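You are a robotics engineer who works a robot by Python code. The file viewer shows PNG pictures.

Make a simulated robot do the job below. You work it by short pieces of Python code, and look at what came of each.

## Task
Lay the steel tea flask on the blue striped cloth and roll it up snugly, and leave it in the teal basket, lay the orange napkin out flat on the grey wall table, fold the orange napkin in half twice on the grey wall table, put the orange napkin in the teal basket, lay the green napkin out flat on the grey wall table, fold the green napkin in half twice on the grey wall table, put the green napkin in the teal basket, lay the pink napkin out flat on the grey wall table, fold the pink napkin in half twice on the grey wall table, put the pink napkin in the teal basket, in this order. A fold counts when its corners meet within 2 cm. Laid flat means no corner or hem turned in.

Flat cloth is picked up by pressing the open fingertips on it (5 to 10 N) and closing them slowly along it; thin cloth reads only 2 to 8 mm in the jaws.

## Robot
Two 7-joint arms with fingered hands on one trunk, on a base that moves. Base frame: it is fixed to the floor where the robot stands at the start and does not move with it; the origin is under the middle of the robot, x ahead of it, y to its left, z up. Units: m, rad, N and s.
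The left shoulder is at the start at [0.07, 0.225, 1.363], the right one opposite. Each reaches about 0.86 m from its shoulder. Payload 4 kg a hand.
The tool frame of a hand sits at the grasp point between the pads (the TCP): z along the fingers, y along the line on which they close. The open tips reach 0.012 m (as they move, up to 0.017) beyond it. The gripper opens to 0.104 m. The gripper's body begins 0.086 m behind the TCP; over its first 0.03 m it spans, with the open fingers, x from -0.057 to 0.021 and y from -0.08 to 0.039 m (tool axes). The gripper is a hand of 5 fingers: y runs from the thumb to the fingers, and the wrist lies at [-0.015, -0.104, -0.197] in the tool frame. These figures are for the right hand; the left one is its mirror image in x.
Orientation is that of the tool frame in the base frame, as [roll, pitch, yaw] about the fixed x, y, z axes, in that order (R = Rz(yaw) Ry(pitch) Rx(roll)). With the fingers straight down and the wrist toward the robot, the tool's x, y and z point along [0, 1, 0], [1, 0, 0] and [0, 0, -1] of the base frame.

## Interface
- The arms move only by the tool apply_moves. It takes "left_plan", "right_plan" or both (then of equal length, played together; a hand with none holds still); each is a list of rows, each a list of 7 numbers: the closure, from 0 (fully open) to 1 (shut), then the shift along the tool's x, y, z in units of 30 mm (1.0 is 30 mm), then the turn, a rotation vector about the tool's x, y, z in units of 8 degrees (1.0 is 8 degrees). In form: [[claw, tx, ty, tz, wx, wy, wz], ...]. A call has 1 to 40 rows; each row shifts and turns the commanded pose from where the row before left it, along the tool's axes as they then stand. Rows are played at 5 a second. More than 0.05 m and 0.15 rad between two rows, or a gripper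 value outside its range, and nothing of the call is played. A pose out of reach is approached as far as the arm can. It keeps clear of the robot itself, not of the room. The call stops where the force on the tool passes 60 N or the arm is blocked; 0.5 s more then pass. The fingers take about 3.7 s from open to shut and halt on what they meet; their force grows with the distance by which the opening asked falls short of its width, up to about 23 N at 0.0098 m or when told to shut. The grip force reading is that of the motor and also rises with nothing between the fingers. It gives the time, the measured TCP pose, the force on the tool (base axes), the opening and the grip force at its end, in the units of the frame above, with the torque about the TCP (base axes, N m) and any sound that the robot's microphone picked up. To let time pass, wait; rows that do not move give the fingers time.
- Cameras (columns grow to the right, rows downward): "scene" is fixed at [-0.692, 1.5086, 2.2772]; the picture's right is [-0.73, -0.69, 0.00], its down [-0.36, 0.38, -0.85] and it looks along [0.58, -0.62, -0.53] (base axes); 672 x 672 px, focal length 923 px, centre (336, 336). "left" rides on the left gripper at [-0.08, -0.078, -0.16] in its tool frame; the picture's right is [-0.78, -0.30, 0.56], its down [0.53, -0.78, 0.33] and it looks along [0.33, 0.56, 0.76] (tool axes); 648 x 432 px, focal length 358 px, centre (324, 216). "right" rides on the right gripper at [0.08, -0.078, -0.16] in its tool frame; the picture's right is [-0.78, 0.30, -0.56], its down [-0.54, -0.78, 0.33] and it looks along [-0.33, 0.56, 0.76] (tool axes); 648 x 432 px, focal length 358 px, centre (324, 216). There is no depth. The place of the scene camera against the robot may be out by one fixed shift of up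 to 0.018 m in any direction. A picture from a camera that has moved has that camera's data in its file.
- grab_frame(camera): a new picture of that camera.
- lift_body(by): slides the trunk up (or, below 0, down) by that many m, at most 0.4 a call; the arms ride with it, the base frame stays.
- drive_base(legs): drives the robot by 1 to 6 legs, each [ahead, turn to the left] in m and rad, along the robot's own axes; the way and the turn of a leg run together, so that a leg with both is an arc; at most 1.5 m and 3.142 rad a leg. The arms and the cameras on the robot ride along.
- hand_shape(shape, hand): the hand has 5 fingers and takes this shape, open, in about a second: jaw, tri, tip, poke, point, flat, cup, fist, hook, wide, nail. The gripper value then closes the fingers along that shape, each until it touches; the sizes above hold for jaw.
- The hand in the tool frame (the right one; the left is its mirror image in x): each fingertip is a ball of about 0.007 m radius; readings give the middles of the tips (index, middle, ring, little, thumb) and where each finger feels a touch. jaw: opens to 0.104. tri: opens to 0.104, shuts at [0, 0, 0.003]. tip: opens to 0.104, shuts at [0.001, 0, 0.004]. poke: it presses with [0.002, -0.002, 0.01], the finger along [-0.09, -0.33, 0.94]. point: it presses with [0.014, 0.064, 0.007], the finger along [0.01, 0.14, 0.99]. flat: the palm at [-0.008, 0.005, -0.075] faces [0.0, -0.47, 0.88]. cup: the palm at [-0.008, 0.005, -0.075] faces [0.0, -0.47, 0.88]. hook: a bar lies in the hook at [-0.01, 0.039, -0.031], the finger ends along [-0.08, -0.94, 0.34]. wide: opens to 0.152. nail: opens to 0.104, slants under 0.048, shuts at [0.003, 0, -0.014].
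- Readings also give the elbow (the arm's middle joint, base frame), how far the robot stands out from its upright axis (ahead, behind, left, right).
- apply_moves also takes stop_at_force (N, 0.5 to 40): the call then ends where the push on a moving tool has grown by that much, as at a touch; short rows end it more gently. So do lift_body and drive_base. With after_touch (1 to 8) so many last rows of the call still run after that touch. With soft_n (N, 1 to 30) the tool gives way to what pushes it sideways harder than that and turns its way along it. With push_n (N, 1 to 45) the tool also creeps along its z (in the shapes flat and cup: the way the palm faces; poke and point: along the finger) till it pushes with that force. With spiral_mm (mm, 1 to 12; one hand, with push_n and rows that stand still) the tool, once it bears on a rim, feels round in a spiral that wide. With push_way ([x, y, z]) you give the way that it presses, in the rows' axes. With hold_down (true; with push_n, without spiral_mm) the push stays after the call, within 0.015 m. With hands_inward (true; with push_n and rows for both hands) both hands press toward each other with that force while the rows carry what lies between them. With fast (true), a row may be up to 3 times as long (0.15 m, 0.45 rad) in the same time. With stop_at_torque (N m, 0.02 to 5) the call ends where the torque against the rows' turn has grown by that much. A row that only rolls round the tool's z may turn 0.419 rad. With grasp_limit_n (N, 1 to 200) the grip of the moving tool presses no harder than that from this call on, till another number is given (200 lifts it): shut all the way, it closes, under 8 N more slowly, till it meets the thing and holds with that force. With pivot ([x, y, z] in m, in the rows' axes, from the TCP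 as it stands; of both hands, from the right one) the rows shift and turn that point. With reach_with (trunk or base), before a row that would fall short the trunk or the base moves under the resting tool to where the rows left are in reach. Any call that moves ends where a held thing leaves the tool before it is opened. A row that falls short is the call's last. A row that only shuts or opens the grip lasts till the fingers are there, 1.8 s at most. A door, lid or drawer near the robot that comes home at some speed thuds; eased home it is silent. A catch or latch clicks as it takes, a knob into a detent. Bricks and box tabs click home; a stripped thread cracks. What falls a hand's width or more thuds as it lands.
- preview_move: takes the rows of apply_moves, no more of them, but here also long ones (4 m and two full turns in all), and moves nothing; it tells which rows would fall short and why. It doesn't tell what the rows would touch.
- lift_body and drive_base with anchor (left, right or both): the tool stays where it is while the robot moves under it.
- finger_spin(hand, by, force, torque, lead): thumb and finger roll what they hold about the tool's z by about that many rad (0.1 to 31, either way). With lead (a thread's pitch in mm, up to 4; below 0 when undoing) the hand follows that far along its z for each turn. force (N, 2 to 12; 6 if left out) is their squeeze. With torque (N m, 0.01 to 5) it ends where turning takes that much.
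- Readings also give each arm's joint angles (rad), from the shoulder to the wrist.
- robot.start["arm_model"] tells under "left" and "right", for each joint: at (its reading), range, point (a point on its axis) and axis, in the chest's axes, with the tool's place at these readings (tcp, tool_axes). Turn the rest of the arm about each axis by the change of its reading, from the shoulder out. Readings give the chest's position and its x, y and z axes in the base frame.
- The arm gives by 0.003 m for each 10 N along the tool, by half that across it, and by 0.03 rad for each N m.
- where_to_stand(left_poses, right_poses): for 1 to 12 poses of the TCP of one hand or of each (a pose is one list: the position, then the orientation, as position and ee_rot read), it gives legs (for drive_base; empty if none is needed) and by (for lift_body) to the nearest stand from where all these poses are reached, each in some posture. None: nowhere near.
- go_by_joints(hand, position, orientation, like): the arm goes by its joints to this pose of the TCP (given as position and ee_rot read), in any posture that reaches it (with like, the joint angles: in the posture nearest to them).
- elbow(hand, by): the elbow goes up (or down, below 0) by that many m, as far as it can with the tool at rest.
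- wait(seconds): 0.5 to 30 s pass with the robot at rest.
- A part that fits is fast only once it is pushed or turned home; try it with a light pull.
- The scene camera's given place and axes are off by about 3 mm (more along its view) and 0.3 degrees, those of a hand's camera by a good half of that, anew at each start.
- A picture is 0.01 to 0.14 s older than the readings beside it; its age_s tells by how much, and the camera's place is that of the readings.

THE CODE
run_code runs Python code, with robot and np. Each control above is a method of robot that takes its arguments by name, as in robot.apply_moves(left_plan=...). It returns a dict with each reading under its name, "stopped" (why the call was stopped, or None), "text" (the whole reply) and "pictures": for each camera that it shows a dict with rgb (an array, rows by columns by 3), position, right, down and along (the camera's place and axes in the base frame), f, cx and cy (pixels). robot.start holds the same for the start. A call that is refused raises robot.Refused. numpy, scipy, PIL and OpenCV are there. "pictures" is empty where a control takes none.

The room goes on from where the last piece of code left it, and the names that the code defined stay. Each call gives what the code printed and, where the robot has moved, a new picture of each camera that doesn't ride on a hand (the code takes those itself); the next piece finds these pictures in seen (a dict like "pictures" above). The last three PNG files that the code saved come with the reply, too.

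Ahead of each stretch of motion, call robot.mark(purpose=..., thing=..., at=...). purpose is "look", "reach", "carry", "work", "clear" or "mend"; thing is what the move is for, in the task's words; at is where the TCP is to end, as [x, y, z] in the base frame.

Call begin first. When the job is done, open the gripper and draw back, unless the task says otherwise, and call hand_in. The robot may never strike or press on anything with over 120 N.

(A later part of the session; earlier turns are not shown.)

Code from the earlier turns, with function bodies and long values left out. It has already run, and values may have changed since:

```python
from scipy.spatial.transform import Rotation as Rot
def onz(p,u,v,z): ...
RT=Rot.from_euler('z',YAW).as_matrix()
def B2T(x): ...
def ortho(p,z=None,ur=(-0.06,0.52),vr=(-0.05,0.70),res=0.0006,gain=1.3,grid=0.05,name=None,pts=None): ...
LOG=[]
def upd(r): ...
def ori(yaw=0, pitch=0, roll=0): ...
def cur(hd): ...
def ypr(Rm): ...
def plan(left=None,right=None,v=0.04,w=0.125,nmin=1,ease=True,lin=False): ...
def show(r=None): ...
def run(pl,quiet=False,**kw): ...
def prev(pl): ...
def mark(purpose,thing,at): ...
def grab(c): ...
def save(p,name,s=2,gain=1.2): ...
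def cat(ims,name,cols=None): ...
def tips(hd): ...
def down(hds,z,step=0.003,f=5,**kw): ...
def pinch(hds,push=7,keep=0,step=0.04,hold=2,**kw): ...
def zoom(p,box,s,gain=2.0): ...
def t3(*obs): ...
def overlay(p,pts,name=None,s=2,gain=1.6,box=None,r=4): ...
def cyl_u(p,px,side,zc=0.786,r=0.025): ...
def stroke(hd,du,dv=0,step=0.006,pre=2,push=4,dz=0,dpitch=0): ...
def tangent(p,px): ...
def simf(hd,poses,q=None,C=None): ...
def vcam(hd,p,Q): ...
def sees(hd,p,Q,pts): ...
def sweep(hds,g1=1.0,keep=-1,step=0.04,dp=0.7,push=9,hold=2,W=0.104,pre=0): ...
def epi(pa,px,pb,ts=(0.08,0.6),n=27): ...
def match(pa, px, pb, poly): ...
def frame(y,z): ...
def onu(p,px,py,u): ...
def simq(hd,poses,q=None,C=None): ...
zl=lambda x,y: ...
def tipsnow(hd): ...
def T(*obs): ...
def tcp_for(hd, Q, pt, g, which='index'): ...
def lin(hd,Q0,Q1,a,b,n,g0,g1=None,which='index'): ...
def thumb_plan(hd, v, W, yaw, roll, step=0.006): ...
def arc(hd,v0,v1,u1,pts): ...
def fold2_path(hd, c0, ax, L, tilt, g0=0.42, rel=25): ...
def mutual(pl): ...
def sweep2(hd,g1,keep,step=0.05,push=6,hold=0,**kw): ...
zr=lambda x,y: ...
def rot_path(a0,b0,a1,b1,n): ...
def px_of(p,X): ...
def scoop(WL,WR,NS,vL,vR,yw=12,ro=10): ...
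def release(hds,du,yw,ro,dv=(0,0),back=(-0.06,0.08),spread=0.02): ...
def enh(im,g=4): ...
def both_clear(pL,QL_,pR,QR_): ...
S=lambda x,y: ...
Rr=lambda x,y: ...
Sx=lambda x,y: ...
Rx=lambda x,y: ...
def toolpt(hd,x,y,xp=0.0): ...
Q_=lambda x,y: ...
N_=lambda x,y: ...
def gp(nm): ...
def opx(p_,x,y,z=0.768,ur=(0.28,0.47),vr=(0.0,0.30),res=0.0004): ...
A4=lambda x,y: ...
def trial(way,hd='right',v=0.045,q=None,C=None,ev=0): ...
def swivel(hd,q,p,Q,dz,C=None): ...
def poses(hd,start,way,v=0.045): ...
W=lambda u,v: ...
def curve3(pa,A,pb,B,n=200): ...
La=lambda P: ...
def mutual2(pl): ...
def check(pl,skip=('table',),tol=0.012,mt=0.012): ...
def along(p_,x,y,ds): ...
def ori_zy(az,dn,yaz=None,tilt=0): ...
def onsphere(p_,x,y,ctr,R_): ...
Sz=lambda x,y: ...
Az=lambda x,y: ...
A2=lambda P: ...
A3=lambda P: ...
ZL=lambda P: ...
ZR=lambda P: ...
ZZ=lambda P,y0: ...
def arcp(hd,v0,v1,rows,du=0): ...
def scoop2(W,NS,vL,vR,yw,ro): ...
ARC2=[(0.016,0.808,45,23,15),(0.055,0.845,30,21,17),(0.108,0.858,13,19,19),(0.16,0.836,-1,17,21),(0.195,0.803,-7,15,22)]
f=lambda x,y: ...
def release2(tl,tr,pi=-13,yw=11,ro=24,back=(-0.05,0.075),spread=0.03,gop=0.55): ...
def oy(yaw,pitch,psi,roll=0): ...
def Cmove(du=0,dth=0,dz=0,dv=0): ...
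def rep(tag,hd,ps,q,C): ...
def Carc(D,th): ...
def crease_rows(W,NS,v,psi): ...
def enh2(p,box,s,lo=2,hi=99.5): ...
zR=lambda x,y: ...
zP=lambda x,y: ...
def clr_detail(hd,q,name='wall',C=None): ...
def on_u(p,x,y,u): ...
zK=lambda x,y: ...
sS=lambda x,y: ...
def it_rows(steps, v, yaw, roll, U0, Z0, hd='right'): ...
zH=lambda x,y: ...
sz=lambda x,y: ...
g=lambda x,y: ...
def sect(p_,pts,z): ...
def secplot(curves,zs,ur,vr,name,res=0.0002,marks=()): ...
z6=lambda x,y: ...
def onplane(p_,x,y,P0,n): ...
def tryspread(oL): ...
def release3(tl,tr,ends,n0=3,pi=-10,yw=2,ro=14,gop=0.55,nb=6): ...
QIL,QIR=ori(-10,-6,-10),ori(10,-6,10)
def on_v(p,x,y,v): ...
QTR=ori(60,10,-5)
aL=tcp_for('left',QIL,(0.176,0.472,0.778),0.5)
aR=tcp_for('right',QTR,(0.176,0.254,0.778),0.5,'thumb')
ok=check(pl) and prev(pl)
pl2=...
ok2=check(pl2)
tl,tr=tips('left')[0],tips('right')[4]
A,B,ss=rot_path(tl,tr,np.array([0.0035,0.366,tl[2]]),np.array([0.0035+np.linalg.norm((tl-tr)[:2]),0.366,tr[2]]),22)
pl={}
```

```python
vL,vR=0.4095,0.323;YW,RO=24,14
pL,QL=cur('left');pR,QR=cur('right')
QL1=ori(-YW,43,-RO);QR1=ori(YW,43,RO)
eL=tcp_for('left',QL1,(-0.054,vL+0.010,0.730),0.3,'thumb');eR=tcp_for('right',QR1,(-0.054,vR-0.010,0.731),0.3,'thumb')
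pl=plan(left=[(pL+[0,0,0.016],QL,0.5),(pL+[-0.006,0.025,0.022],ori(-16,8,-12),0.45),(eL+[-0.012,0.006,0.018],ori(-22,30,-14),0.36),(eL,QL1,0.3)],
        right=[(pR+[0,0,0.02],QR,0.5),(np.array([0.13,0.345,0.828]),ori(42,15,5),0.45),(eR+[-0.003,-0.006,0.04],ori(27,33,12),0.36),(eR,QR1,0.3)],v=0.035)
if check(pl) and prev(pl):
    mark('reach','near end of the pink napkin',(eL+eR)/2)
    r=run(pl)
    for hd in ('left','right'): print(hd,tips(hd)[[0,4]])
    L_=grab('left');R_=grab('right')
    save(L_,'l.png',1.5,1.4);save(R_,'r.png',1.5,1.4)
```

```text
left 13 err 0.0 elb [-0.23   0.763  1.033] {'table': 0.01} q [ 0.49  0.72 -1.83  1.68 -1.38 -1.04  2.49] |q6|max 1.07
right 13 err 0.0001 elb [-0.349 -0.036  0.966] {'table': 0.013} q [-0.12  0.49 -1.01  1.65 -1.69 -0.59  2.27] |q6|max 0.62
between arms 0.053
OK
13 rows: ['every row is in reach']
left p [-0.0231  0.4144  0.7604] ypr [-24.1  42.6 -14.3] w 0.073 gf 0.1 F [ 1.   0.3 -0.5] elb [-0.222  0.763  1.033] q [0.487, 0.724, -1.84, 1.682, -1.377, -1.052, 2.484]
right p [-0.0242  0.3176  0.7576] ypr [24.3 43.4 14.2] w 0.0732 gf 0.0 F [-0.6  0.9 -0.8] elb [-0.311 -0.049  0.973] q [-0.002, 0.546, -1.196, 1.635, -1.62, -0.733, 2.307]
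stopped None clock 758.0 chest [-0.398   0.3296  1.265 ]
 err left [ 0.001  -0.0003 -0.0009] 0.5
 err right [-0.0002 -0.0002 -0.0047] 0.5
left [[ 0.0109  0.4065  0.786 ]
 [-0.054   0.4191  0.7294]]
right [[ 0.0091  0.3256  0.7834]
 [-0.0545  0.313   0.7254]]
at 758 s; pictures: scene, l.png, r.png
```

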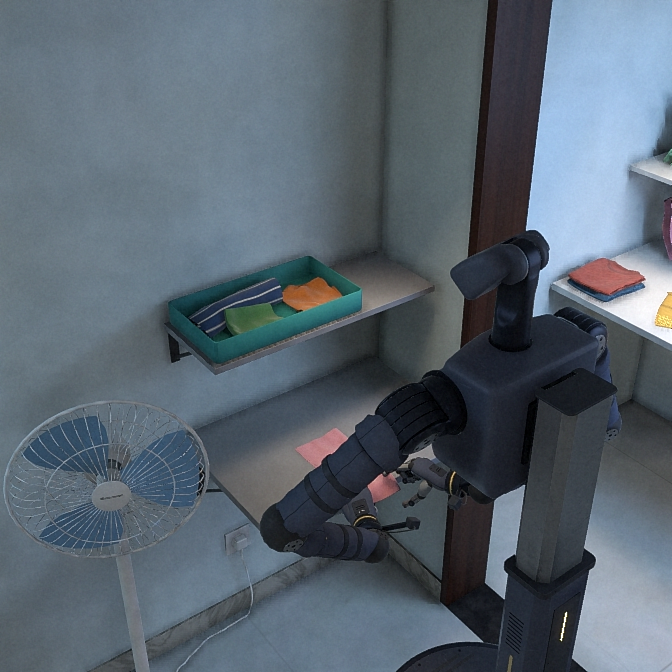

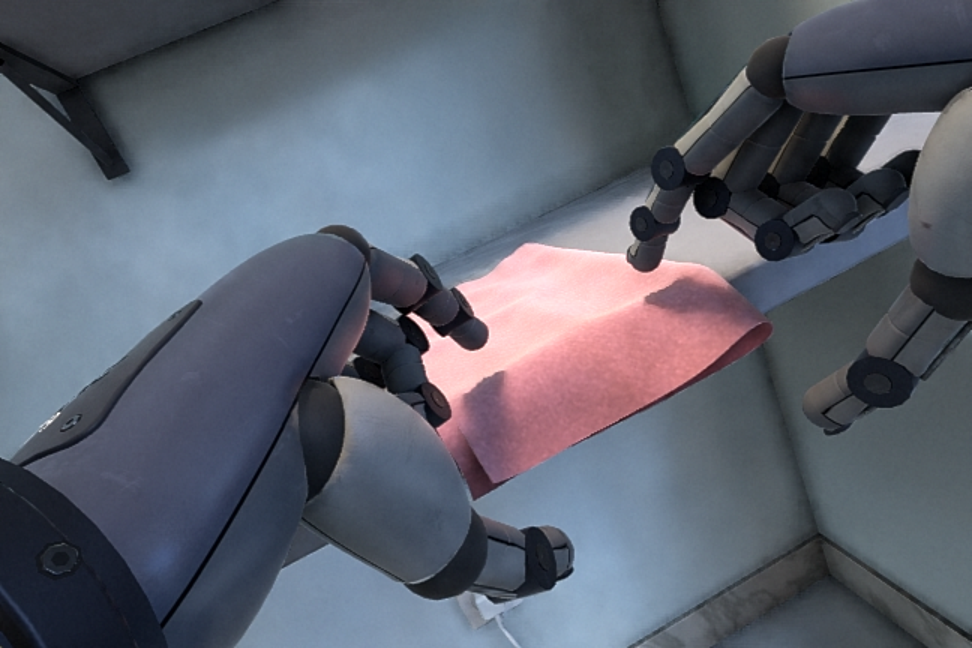

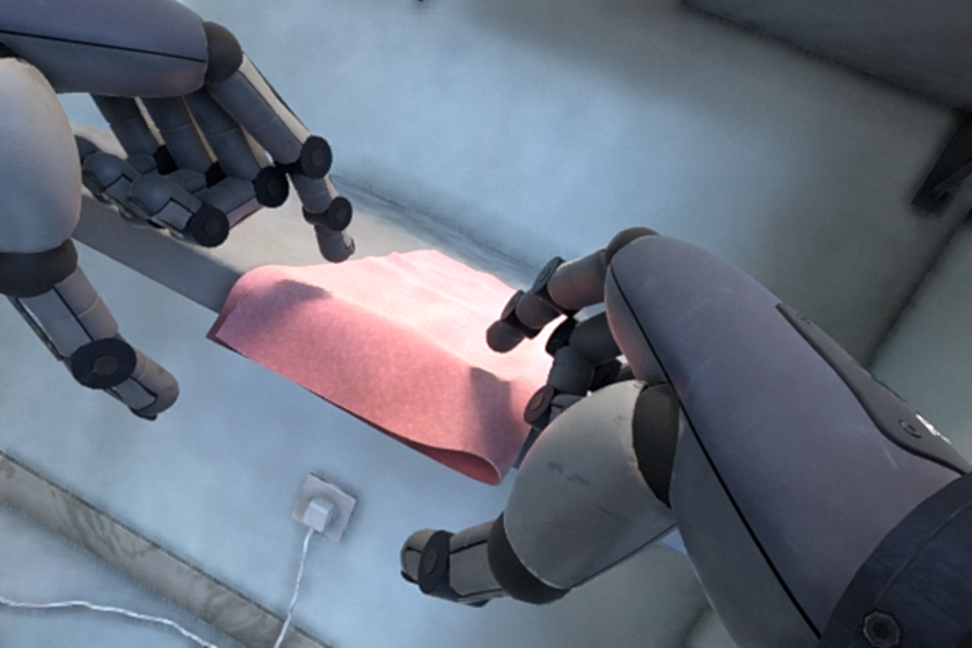

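```python
show()
L_=grab('left');R_=grab('right')
print('upper left',T((L_,*f(494,484)),(R_,*f(215,335))))
print('lower left',T((L_,*f(470,503)),(R_,*f(207,338))))
print('crease end',T((L_,*f(772,330)),(R_,*f(497,484))))
for u in (-0.01,-0.015,-0.02,-0.025): print(u,'lower hem',[on_u(L_,*f(*x),u).round(3).tolist() for x in ((560,455),(700,380),(740,360))],[on_u(R_,*f(*x),u).round(3).tolist() for x in ((300,385),(450,470))])
cat([zoom(L_,(280,260,380,360),6,1.8),zoom(R_,(110,170,210,270),6,1.8),zoom(L_,(440,170,540,270),6,1.8)],'z.png')
```

```text
left p [-0.0231  0.4144  0.7604] ypr [-24.1  42.6 -14.3] w 0.073 gf 0.1 F [ 1.   0.3 -0.5] elb [-0.222  0.763  1.033] q [0.487, 0.724, -1.84, 1.682, -1.377, -1.052, 2.484]
right p [-0.0242  0.3176  0.7576] ypr [24.3 43.4 14.2] w 0.0732 gf 0.0 F [-0.6  0.9 -0.8] elb [-0.311 -0.049  0.973] q [-0.002, 0.546, -1.196, 1.635, -1.62, -0.733, 2.307]
stopped None clock 758.0 chest [-0.398   0.3296  1.265 ]
upper left (array([-0.0223,  0.4258,  0.7392]), array([0.0006, 0.0006]))
lower left (array([-0.0096,  0.4373,  0.7292]), array([0.0007, 0.0007]))
crease end (array([-0.0221,  0.3012,  0.7401]), array([0.0012, 0.0012]))
-0.01 lower hem [[-0.01, 0.397, 0.73], [-0.01, 0.331, 0.73], [-0.01, 0.311, 0.729]] [[-0.01, 0.391, 0.73], [-0.01, 0.32, 0.728]]
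-0.015 lower hem [[-0.015, 0.398, 0.733], [-0.015, 0.333, 0.733], [-0.015, 0.314, 0.732]] [[-0.015, 0.389, 0.732], [-0.015, 0.32, 0.731]]
-0.02 lower hem [[-0.02, 0.399, 0.736], [-0.02, 0.336, 0.736], [-0.02, 0.317, 0.735]] [[-0.02, 0.387, 0.735], [-0.02, 0.319, 0.734]]
-0.025 lower hem [[-0.025, 0.4, 0.739], [-0.025, 0.338, 0.739], [-0.025, 0.32, 0.738]] [[-0.025, 0.384, 0.738], [-0.025, 0.319, 0.736]]
at 758 s; pictures: z.png
```

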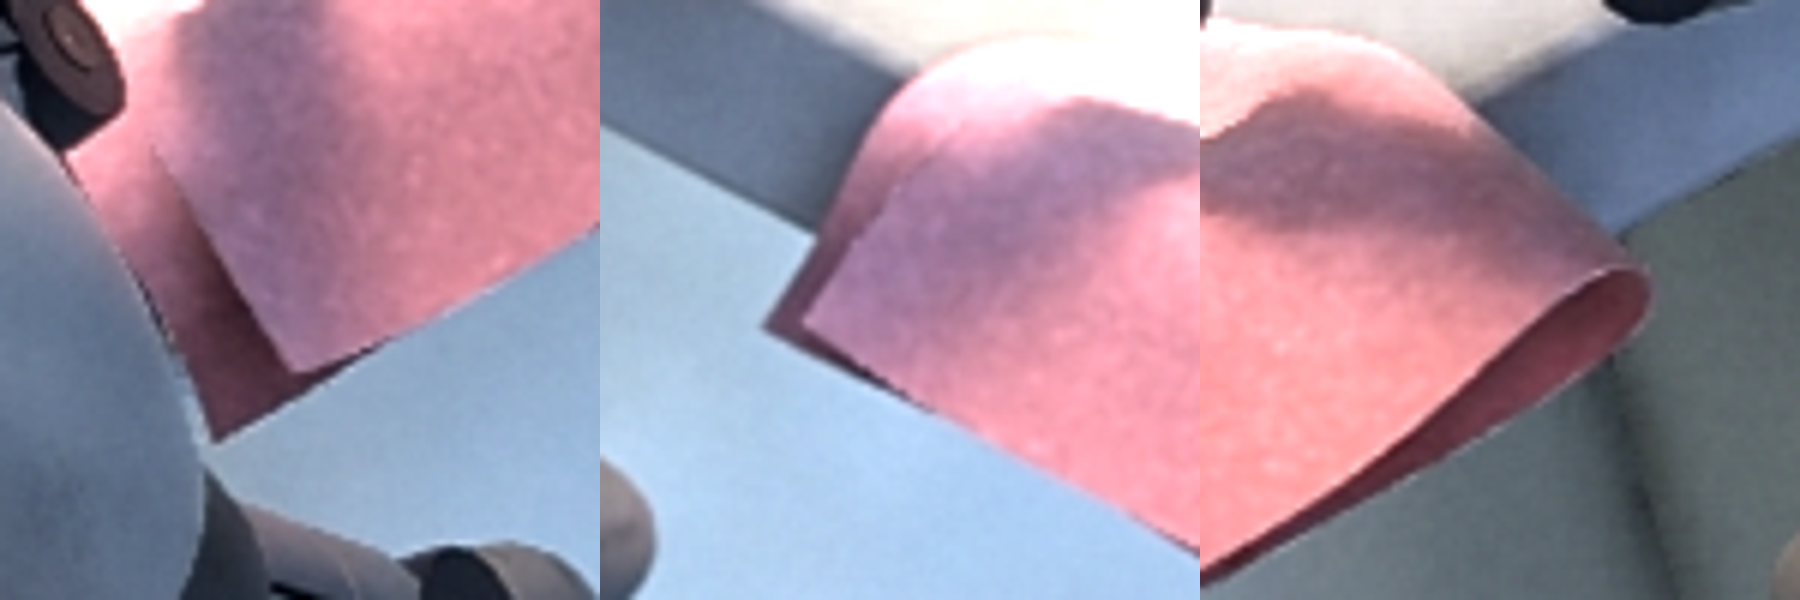

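```python
import inspect
print(ARC2)
print(tips('left')[[0,4]], tips('right')[[0,4]])
pl_=grab('left'); pr_=grab('right'); ps_=grab('scene')
save(pl_,'l.png',1.5,1.3); save(pr_,'r.png',1.5,1.3); save(ps_,'s.png',1.5,1.0)
```

```text
[(0.016, 0.808, 45, 23, 15), (0.055, 0.845, 30, 21, 17), (0.108, 0.858, 13, 19, 19), (0.16, 0.836, -1, 17, 21), (0.195, 0.803, -7, 15, 22)]
[[ 0.0109  0.4065  0.786 ]
 [-0.054   0.4191  0.7294]] [[ 0.0091  0.3256  0.7834]
 [-0.0545  0.313   0.7254]]
at 758 s; pictures: l.png, r.png, s.png
```

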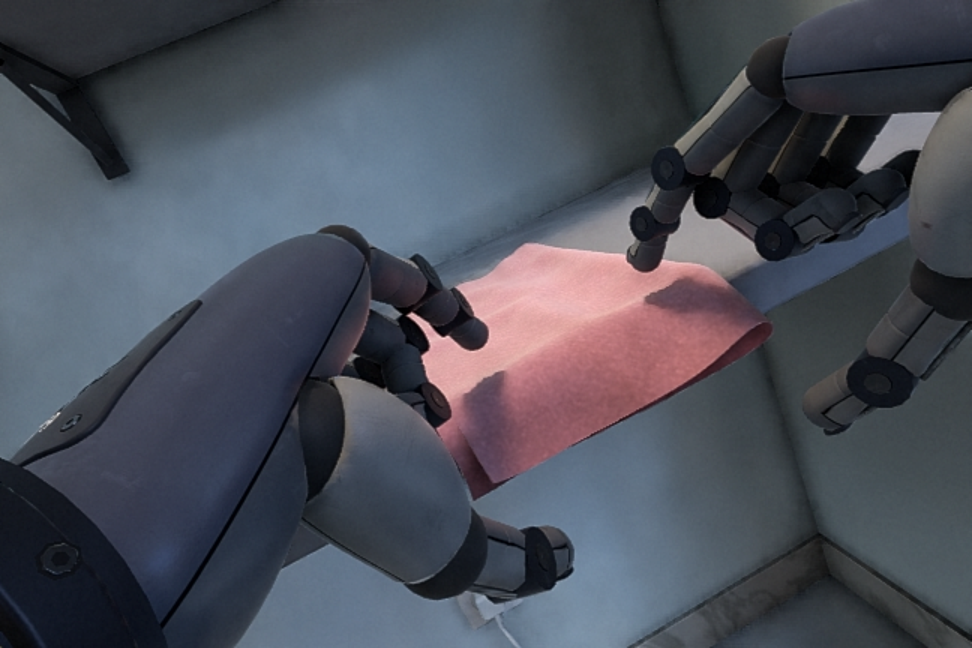

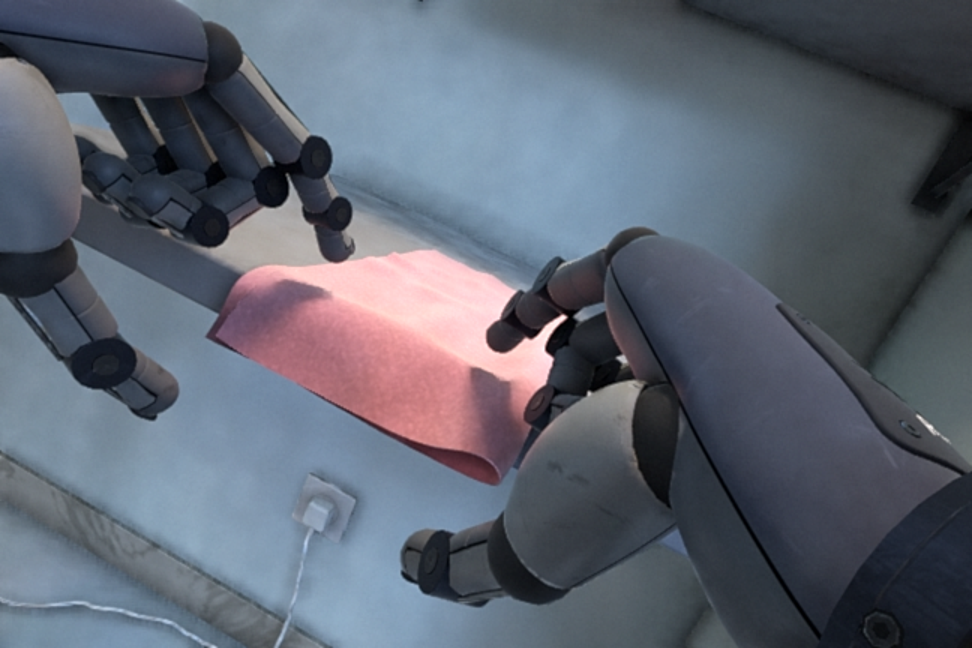

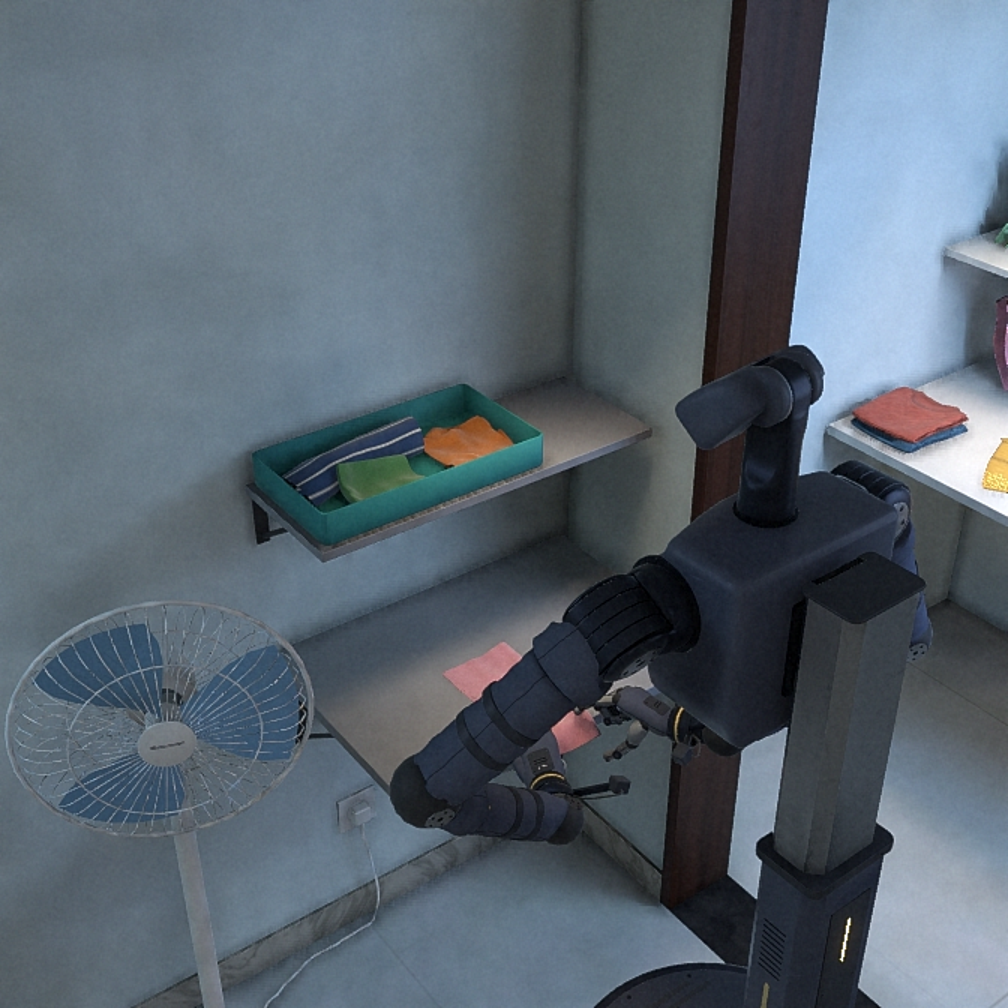

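```python
z=0.7170;vL=0.4065;vR=0.323
W=[(-0.036,z,.3,47,0.008),(0.006,z,.30,52,0.004),(0.003,0.7270,.35,54,0.003),(-0.006,0.731,.43,55,0.002),(-0.0115,0.739,.53,55,0.002),(-0.0145,0.748,.62,55,0.001),(-0.0125,0.757,.70,55,0.001),(-0.006,0.7655,.77,54,0.001)]
pl=scoop2(W,[2,4,2,3,3,2,2,2],vL,vR,YW,RO)
prev(pl); check(pl)
for hd in pl:
    for p,Q,g in pl[hd][::2]:
        y=0.052*(1-g)+0.007
        print(hd,np.round(p+Q@[0,y,0.0036],4),np.round(p+Q@[0,-y,0.0036],4),round(g,2))
```

```text
20 rows: ['every row is in reach']
left 20 err 0.0002 elb [-0.223  0.744  1.02 ] {'table': 0.005} q [ 0.48  0.65 -1.81  1.57 -1.5  -1.18  2.58] |q6|max 1.22
right 20 err 0.0002 elb [-0.301 -0.033  0.966] {'table': 0.005} q [ 0.06  0.49 -1.22  1.54 -1.79 -0.87  2.46] |q6|max 0.91
between arms 0.05
OK
left [0.0173 0.4054 0.7825] [-0.045   0.4168  0.7232] 0.3
left [0.0337 0.4043 0.7798] [-0.0255  0.4135  0.717 ] 0.3
left [0.0523 0.404  0.7822] [-0.0045  0.4115  0.717 ] 0.3
left [0.0574 0.4043 0.7872] [0.0045 0.41   0.722 ] 0.32
left [0.0483 0.4046 0.7905] [0.     0.4092 0.7283] 0.38
left [0.0383 0.4047 0.7892] [-0.006   0.4085  0.731 ] 0.43
left [0.0304 0.405  0.7891] [-0.0097  0.4085  0.7363] 0.5
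left [0.0222 0.405  0.7898] [-0.013   0.408   0.7435] 0.57
left [0.0163 0.4049 0.7917] [-0.0135  0.4075  0.7525] 0.66
left [0.0161 0.4052 0.7941] [-0.0093  0.4075  0.7612] 0.73
right [0.0167 0.3254 0.7809] [-0.0453  0.314   0.7212] 0.3
right [0.0337 0.3252 0.7798] [-0.0255  0.316   0.717 ] 0.3
right [0.0523 0.3255 0.7822] [-0.0045  0.318   0.717 ] 0.3
right [0.0574 0.3252 0.7872] [0.0045 0.3195 0.722 ] 0.32
right [0.0483 0.3249 0.7905] [0.     0.3203 0.7283] 0.38
right [0.0383 0.3248 0.7892] [-0.006  0.321  0.731] 0.43
right [0.0304 0.3245 0.7891] [-0.0097  0.321   0.7363] 0.5
right [0.0222 0.3245 0.7898] [-0.013   0.3215  0.7435] 0.57
right [0.0163 0.3246 0.7917] [-0.0135  0.322   0.7525] 0.66
right [0.0161 0.3243 0.7941] [-0.0093  0.322   0.7612] 0.73
at 758 s; pictures: scene
```

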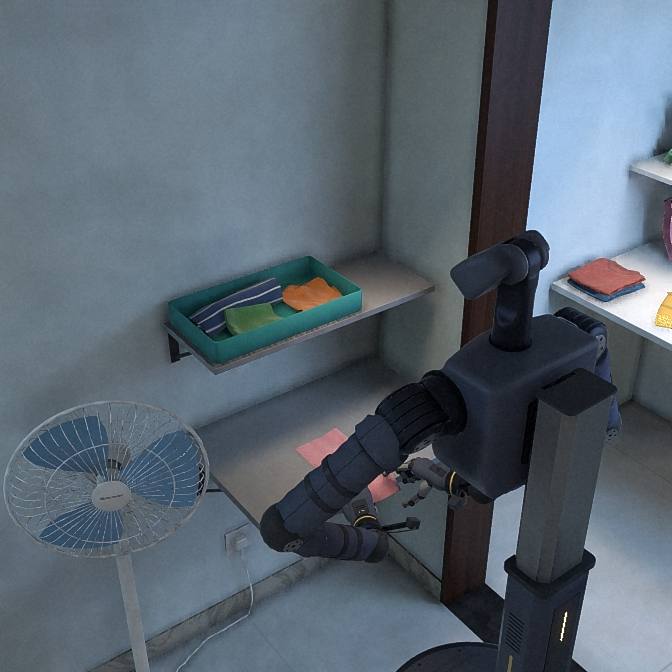

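```python
mark('reach','pink napkin',pl['right'][-1][0])
r=run(pl); print(r['stopped'])
pl_=grab('left'); pr_=grab('right')
save(pl_,'l.png',1.5,1.3); save(pr_,'r.png',1.5,1.3)
print(tips('left')[[0,4]], tips('right')[[0,4]])
```

```text
left p [0.0033 0.4088 0.783 ] ypr [-24.   54.1 -13.8] w 0.0236 gf 0.0 F [ 1.6 -0.3 -2.2] elb [-0.219  0.746  1.02 ] q [0.471, 0.658, -1.813, 1.578, -1.513, -1.196, 2.569]
right p [0.0033 0.3213 0.7825] ypr [24.2 53.8 13.9] w 0.0245 gf 1.3 F [-0.2 -2.  -2.2] elb [-0.296 -0.035  0.968] q [0.051, 0.501, -1.222, 1.55, -1.794, -0.874, 2.459]
stopped None clock 762.5 chest [-0.398   0.3296  1.2652]
 err left [0.     0.0007 0.0006] 0.2
 err right [ 0.     -0.0002  0.0001] 0.3
None
[[ 0.0161  0.4052  0.7939]
 [-0.0054  0.4086  0.7674]] [[ 0.0173  0.3237  0.7953]
 [-0.0064  0.3211  0.7657]]
at 763 s; pictures: scene, l.png, r.png
```

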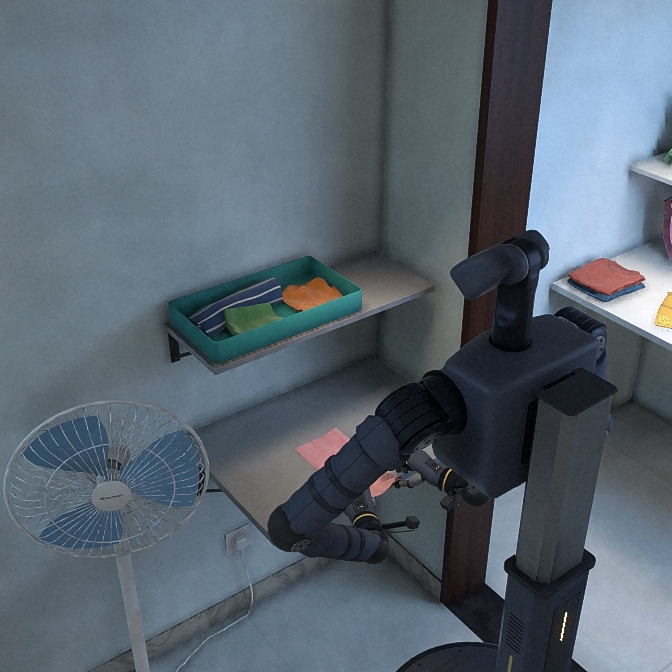

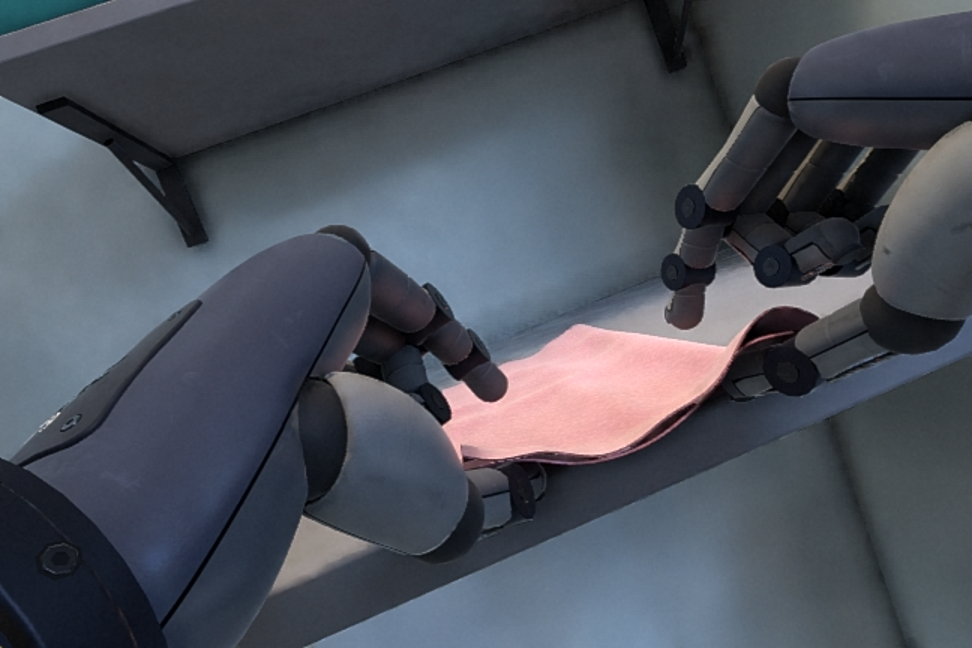

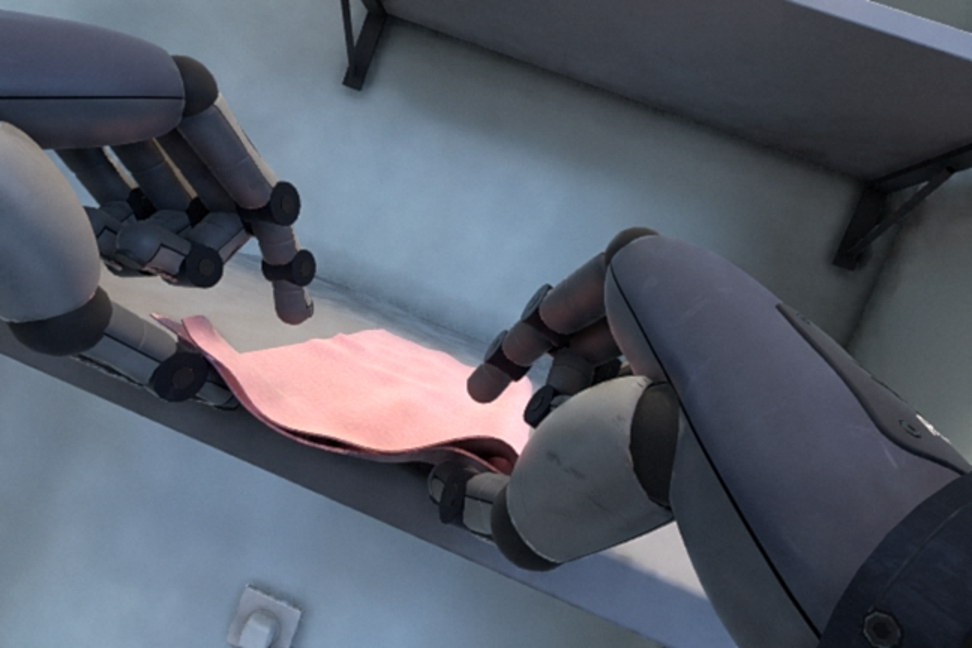

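```python
pl=scoop2([(-0.0045,0.768,1.0,52,0.001)]*2,[5,5],vL,vR,YW,RO)
r=run(pl); print(r['stopped'])
pl_=grab('left'); pr_=grab('right')
save(pl_,'l.png',1.5,1.3); save(pr_,'r.png',1.5,1.3)
print(tips('left')[[0,4]], tips('right')[[0,4]])
```

```text
left p [-0.002   0.4083  0.7753] ypr [-23.6  52.2 -14. ] w 0.0 gf 7.4 F [ 3.6 -0.6 -0.6] elb [-0.222  0.745  1.019] q [0.463, 0.658, -1.813, 1.58, -1.496, -1.18, 2.56]
right p [-0.0025  0.321   0.775 ] ypr [23.8 52.1 14.1] w 0.0 gf 8.1 F [-0.5  1.2  0. ] elb [-0.3   -0.035  0.967] q [0.038, 0.501, -1.22, 1.552, -1.772, -0.86, 2.442]
stopped None clock 765.4 chest [-0.398   0.3296  1.2652]
 err left [ 0.0004 -0.0003 -0.0002] 0.5
 err right [-0.0001  0.0001 -0.0005] 0.2
None
[[ 0.0035  0.404   0.7768]
 [-0.0049  0.406   0.767 ]] [[ 0.0023  0.3268  0.7767]
 [-0.0049  0.3235  0.7677]]
at 766 s; pictures: scene, l.png, r.png
```

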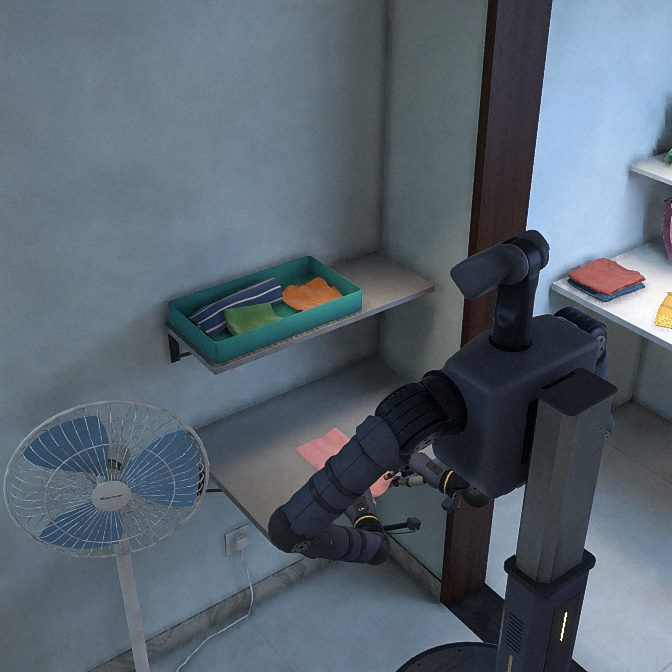

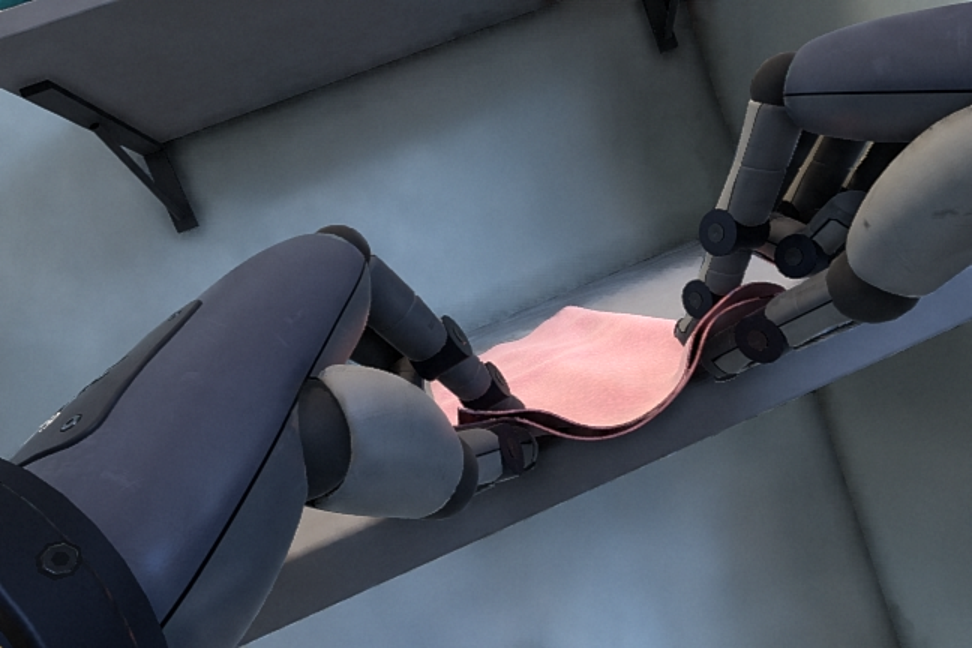

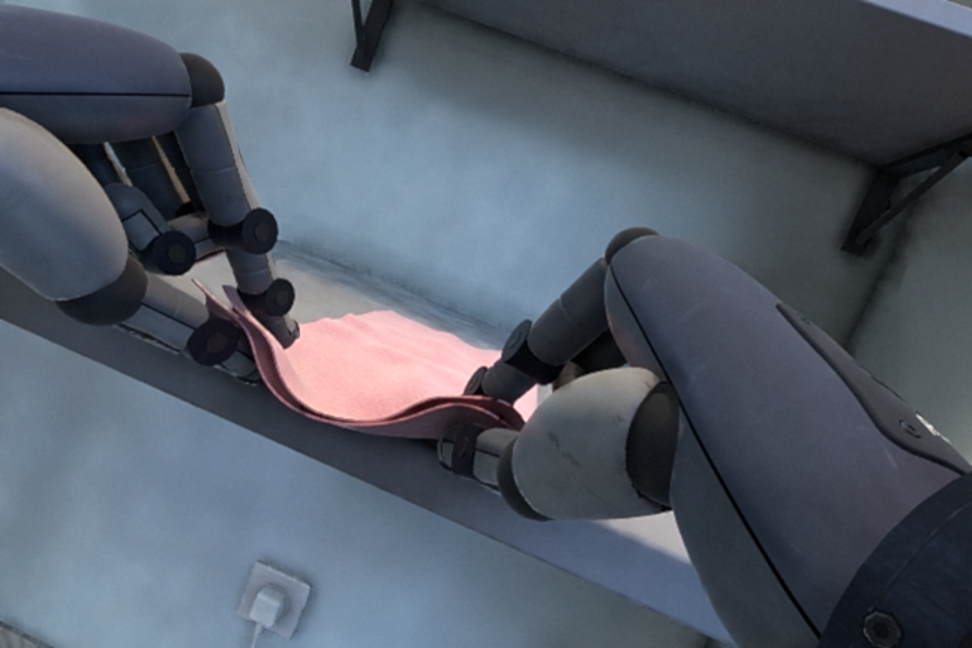

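```python
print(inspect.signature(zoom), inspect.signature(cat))
print(T((pl_,*f(459,408)),(pr_,*f(224,286))))
print(T((pl_,*f(785,290)),(pr_,*f(523,425))))
print(T((pl_,*f(568,306)),(pr_,*f(500,350))))
print('far-left',B2T(onz(pr_,*f(388,311),0.7625)) if True else '')
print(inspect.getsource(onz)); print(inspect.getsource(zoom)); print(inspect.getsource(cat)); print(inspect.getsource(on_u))
```

```text
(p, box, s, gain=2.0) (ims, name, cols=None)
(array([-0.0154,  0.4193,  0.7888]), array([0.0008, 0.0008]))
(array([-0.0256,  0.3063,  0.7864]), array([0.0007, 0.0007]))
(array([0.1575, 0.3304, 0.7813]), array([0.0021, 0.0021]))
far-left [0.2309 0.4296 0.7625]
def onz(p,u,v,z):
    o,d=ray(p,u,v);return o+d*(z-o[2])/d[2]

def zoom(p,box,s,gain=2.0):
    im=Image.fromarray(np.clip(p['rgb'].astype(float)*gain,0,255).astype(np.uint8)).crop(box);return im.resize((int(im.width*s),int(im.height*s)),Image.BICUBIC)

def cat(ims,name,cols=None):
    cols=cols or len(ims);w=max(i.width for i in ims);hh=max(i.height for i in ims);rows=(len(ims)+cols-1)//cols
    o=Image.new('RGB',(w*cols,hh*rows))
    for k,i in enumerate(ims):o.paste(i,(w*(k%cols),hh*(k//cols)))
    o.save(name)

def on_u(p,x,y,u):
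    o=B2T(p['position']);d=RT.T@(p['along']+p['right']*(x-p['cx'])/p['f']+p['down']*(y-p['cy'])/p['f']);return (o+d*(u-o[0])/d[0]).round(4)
at 766 s; pictures: none, as the robot has not moved
```

```python
pl=plan(left=arcp('left',0.4083,0.4135,ARC2),right=arcp('right',0.321,0.3255,ARC2),v=0.022)
prev(pl)
if check(pl):
    mark('work','pink napkin',pl['right'][-1][0])
    r=run(pl); print(r['stopped'])
    pl_=grab('left'); pr_=grab('right')
    save(pl_,'l.png',1.5,1.1); save(pr_,'r.png',1.5,1.1)
    print(tips('left')[[0,4]], tips('right')[[0,4]])
```

```text
13 rows: ['every row is in reach']
left 13 err 0.0316 elb [-0.019  0.624  1.237] {'table': 0.018, 'fan': 0.038} q [ 1.53  0.22 -2.57  1.17  0.62  0.11  2.04] |q6|max 1.12
right 13 err 0.0001 elb [-0.067  0.008  1.089] {'table': 0.018} q [ 0.96  0.38 -1.42  1.17  1.08 -0.64  0.69] |q6|max 0.8
between arms 0.011
NOT OK
at 766 s; pictures: scene
```

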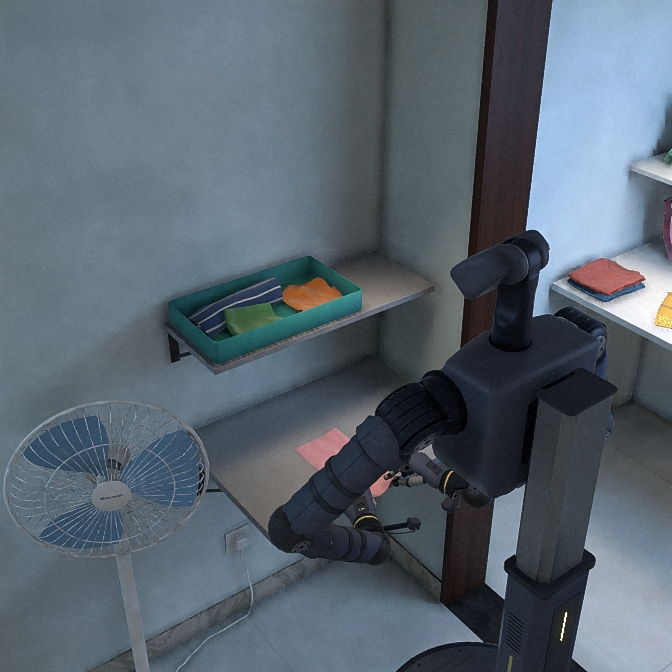

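```python
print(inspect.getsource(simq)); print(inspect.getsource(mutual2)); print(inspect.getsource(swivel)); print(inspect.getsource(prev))
for hd in pl:
    Qs,e,el,mn=simq(hd,pl[hd]);print(hd);print(np.round(Qs,2))
print(type(LOG),len(LOG)); print(LOG[-1] if not isinstance(LOG[-1],dict) else LOG[-1].keys())
print([ (j['range']) for j in robot.start['arm_model']['left']['joints']] if 'joints' in robot.start['arm_model']['left'] else robot.start['arm_model']['left'])
```

```text
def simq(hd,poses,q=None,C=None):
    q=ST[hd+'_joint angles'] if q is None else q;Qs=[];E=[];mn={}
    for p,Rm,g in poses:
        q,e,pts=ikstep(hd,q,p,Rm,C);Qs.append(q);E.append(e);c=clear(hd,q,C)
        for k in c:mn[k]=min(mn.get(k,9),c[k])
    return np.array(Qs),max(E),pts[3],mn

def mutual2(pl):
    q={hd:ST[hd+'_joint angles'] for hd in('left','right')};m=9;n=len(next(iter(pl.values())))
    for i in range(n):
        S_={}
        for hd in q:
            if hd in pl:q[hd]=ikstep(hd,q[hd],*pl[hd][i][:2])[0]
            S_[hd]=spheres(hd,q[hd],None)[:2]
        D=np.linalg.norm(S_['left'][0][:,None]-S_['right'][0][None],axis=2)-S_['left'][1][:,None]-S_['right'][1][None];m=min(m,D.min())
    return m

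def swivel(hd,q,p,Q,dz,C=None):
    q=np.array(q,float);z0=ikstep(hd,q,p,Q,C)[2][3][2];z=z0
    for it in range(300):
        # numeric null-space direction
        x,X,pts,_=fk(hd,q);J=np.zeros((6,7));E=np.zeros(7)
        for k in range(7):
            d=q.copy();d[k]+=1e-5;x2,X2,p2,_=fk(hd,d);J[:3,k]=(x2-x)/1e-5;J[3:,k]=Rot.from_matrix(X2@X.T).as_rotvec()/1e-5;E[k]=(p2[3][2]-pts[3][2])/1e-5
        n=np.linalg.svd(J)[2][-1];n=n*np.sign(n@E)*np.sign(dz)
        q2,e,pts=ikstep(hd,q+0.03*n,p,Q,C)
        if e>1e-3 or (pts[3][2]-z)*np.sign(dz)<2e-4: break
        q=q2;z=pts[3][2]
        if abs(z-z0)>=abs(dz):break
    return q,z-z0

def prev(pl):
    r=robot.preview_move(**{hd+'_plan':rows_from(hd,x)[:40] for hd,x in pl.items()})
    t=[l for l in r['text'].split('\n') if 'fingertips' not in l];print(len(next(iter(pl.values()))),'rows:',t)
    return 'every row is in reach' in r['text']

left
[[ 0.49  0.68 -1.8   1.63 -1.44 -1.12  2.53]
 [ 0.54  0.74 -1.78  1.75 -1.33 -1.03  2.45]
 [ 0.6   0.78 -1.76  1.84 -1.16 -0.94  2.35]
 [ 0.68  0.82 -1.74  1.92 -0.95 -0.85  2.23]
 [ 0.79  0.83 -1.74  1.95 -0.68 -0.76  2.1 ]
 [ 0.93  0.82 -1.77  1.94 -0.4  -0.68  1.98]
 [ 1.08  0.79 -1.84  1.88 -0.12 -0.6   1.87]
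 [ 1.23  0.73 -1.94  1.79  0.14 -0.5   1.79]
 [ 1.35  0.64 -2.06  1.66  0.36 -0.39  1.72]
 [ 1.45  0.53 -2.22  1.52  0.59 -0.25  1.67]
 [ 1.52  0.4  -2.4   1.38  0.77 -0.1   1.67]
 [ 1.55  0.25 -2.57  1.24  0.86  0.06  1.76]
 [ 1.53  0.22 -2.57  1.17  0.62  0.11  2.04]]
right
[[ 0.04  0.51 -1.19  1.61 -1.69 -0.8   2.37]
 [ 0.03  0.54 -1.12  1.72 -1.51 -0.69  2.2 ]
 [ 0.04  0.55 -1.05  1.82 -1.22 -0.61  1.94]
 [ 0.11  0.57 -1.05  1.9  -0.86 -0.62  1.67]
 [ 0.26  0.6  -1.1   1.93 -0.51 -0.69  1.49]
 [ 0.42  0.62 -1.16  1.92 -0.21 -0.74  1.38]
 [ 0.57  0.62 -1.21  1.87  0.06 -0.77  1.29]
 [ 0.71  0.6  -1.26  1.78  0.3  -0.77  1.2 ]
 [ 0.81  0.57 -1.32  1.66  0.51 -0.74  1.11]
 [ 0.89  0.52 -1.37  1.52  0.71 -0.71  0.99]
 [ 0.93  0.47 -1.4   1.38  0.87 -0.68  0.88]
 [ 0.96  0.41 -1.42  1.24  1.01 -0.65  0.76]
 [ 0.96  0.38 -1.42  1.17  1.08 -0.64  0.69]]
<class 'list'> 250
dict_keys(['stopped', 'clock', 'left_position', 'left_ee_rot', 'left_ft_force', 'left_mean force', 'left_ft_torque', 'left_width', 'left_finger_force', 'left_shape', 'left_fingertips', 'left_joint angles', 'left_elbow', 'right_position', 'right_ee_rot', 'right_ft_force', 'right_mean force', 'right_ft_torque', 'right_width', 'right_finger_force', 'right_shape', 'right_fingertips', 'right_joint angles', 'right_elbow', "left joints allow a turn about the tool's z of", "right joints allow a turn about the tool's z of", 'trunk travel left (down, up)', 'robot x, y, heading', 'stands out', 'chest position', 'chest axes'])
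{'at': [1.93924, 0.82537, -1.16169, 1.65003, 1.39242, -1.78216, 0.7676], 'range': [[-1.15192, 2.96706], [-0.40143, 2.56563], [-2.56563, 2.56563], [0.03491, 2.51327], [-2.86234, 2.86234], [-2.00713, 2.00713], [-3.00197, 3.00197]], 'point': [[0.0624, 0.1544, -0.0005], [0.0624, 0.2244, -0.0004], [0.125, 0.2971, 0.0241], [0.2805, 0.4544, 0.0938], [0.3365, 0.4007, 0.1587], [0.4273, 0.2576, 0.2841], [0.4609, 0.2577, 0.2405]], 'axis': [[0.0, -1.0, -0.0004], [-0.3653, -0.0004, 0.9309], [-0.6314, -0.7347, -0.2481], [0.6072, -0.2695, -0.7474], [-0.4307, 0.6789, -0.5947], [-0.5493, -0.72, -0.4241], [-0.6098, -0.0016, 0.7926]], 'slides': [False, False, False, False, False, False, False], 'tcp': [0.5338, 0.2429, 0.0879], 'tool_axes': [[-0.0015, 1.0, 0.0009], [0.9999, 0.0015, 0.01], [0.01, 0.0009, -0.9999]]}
at 766 s; pictures: none, as the robot has not moved
```

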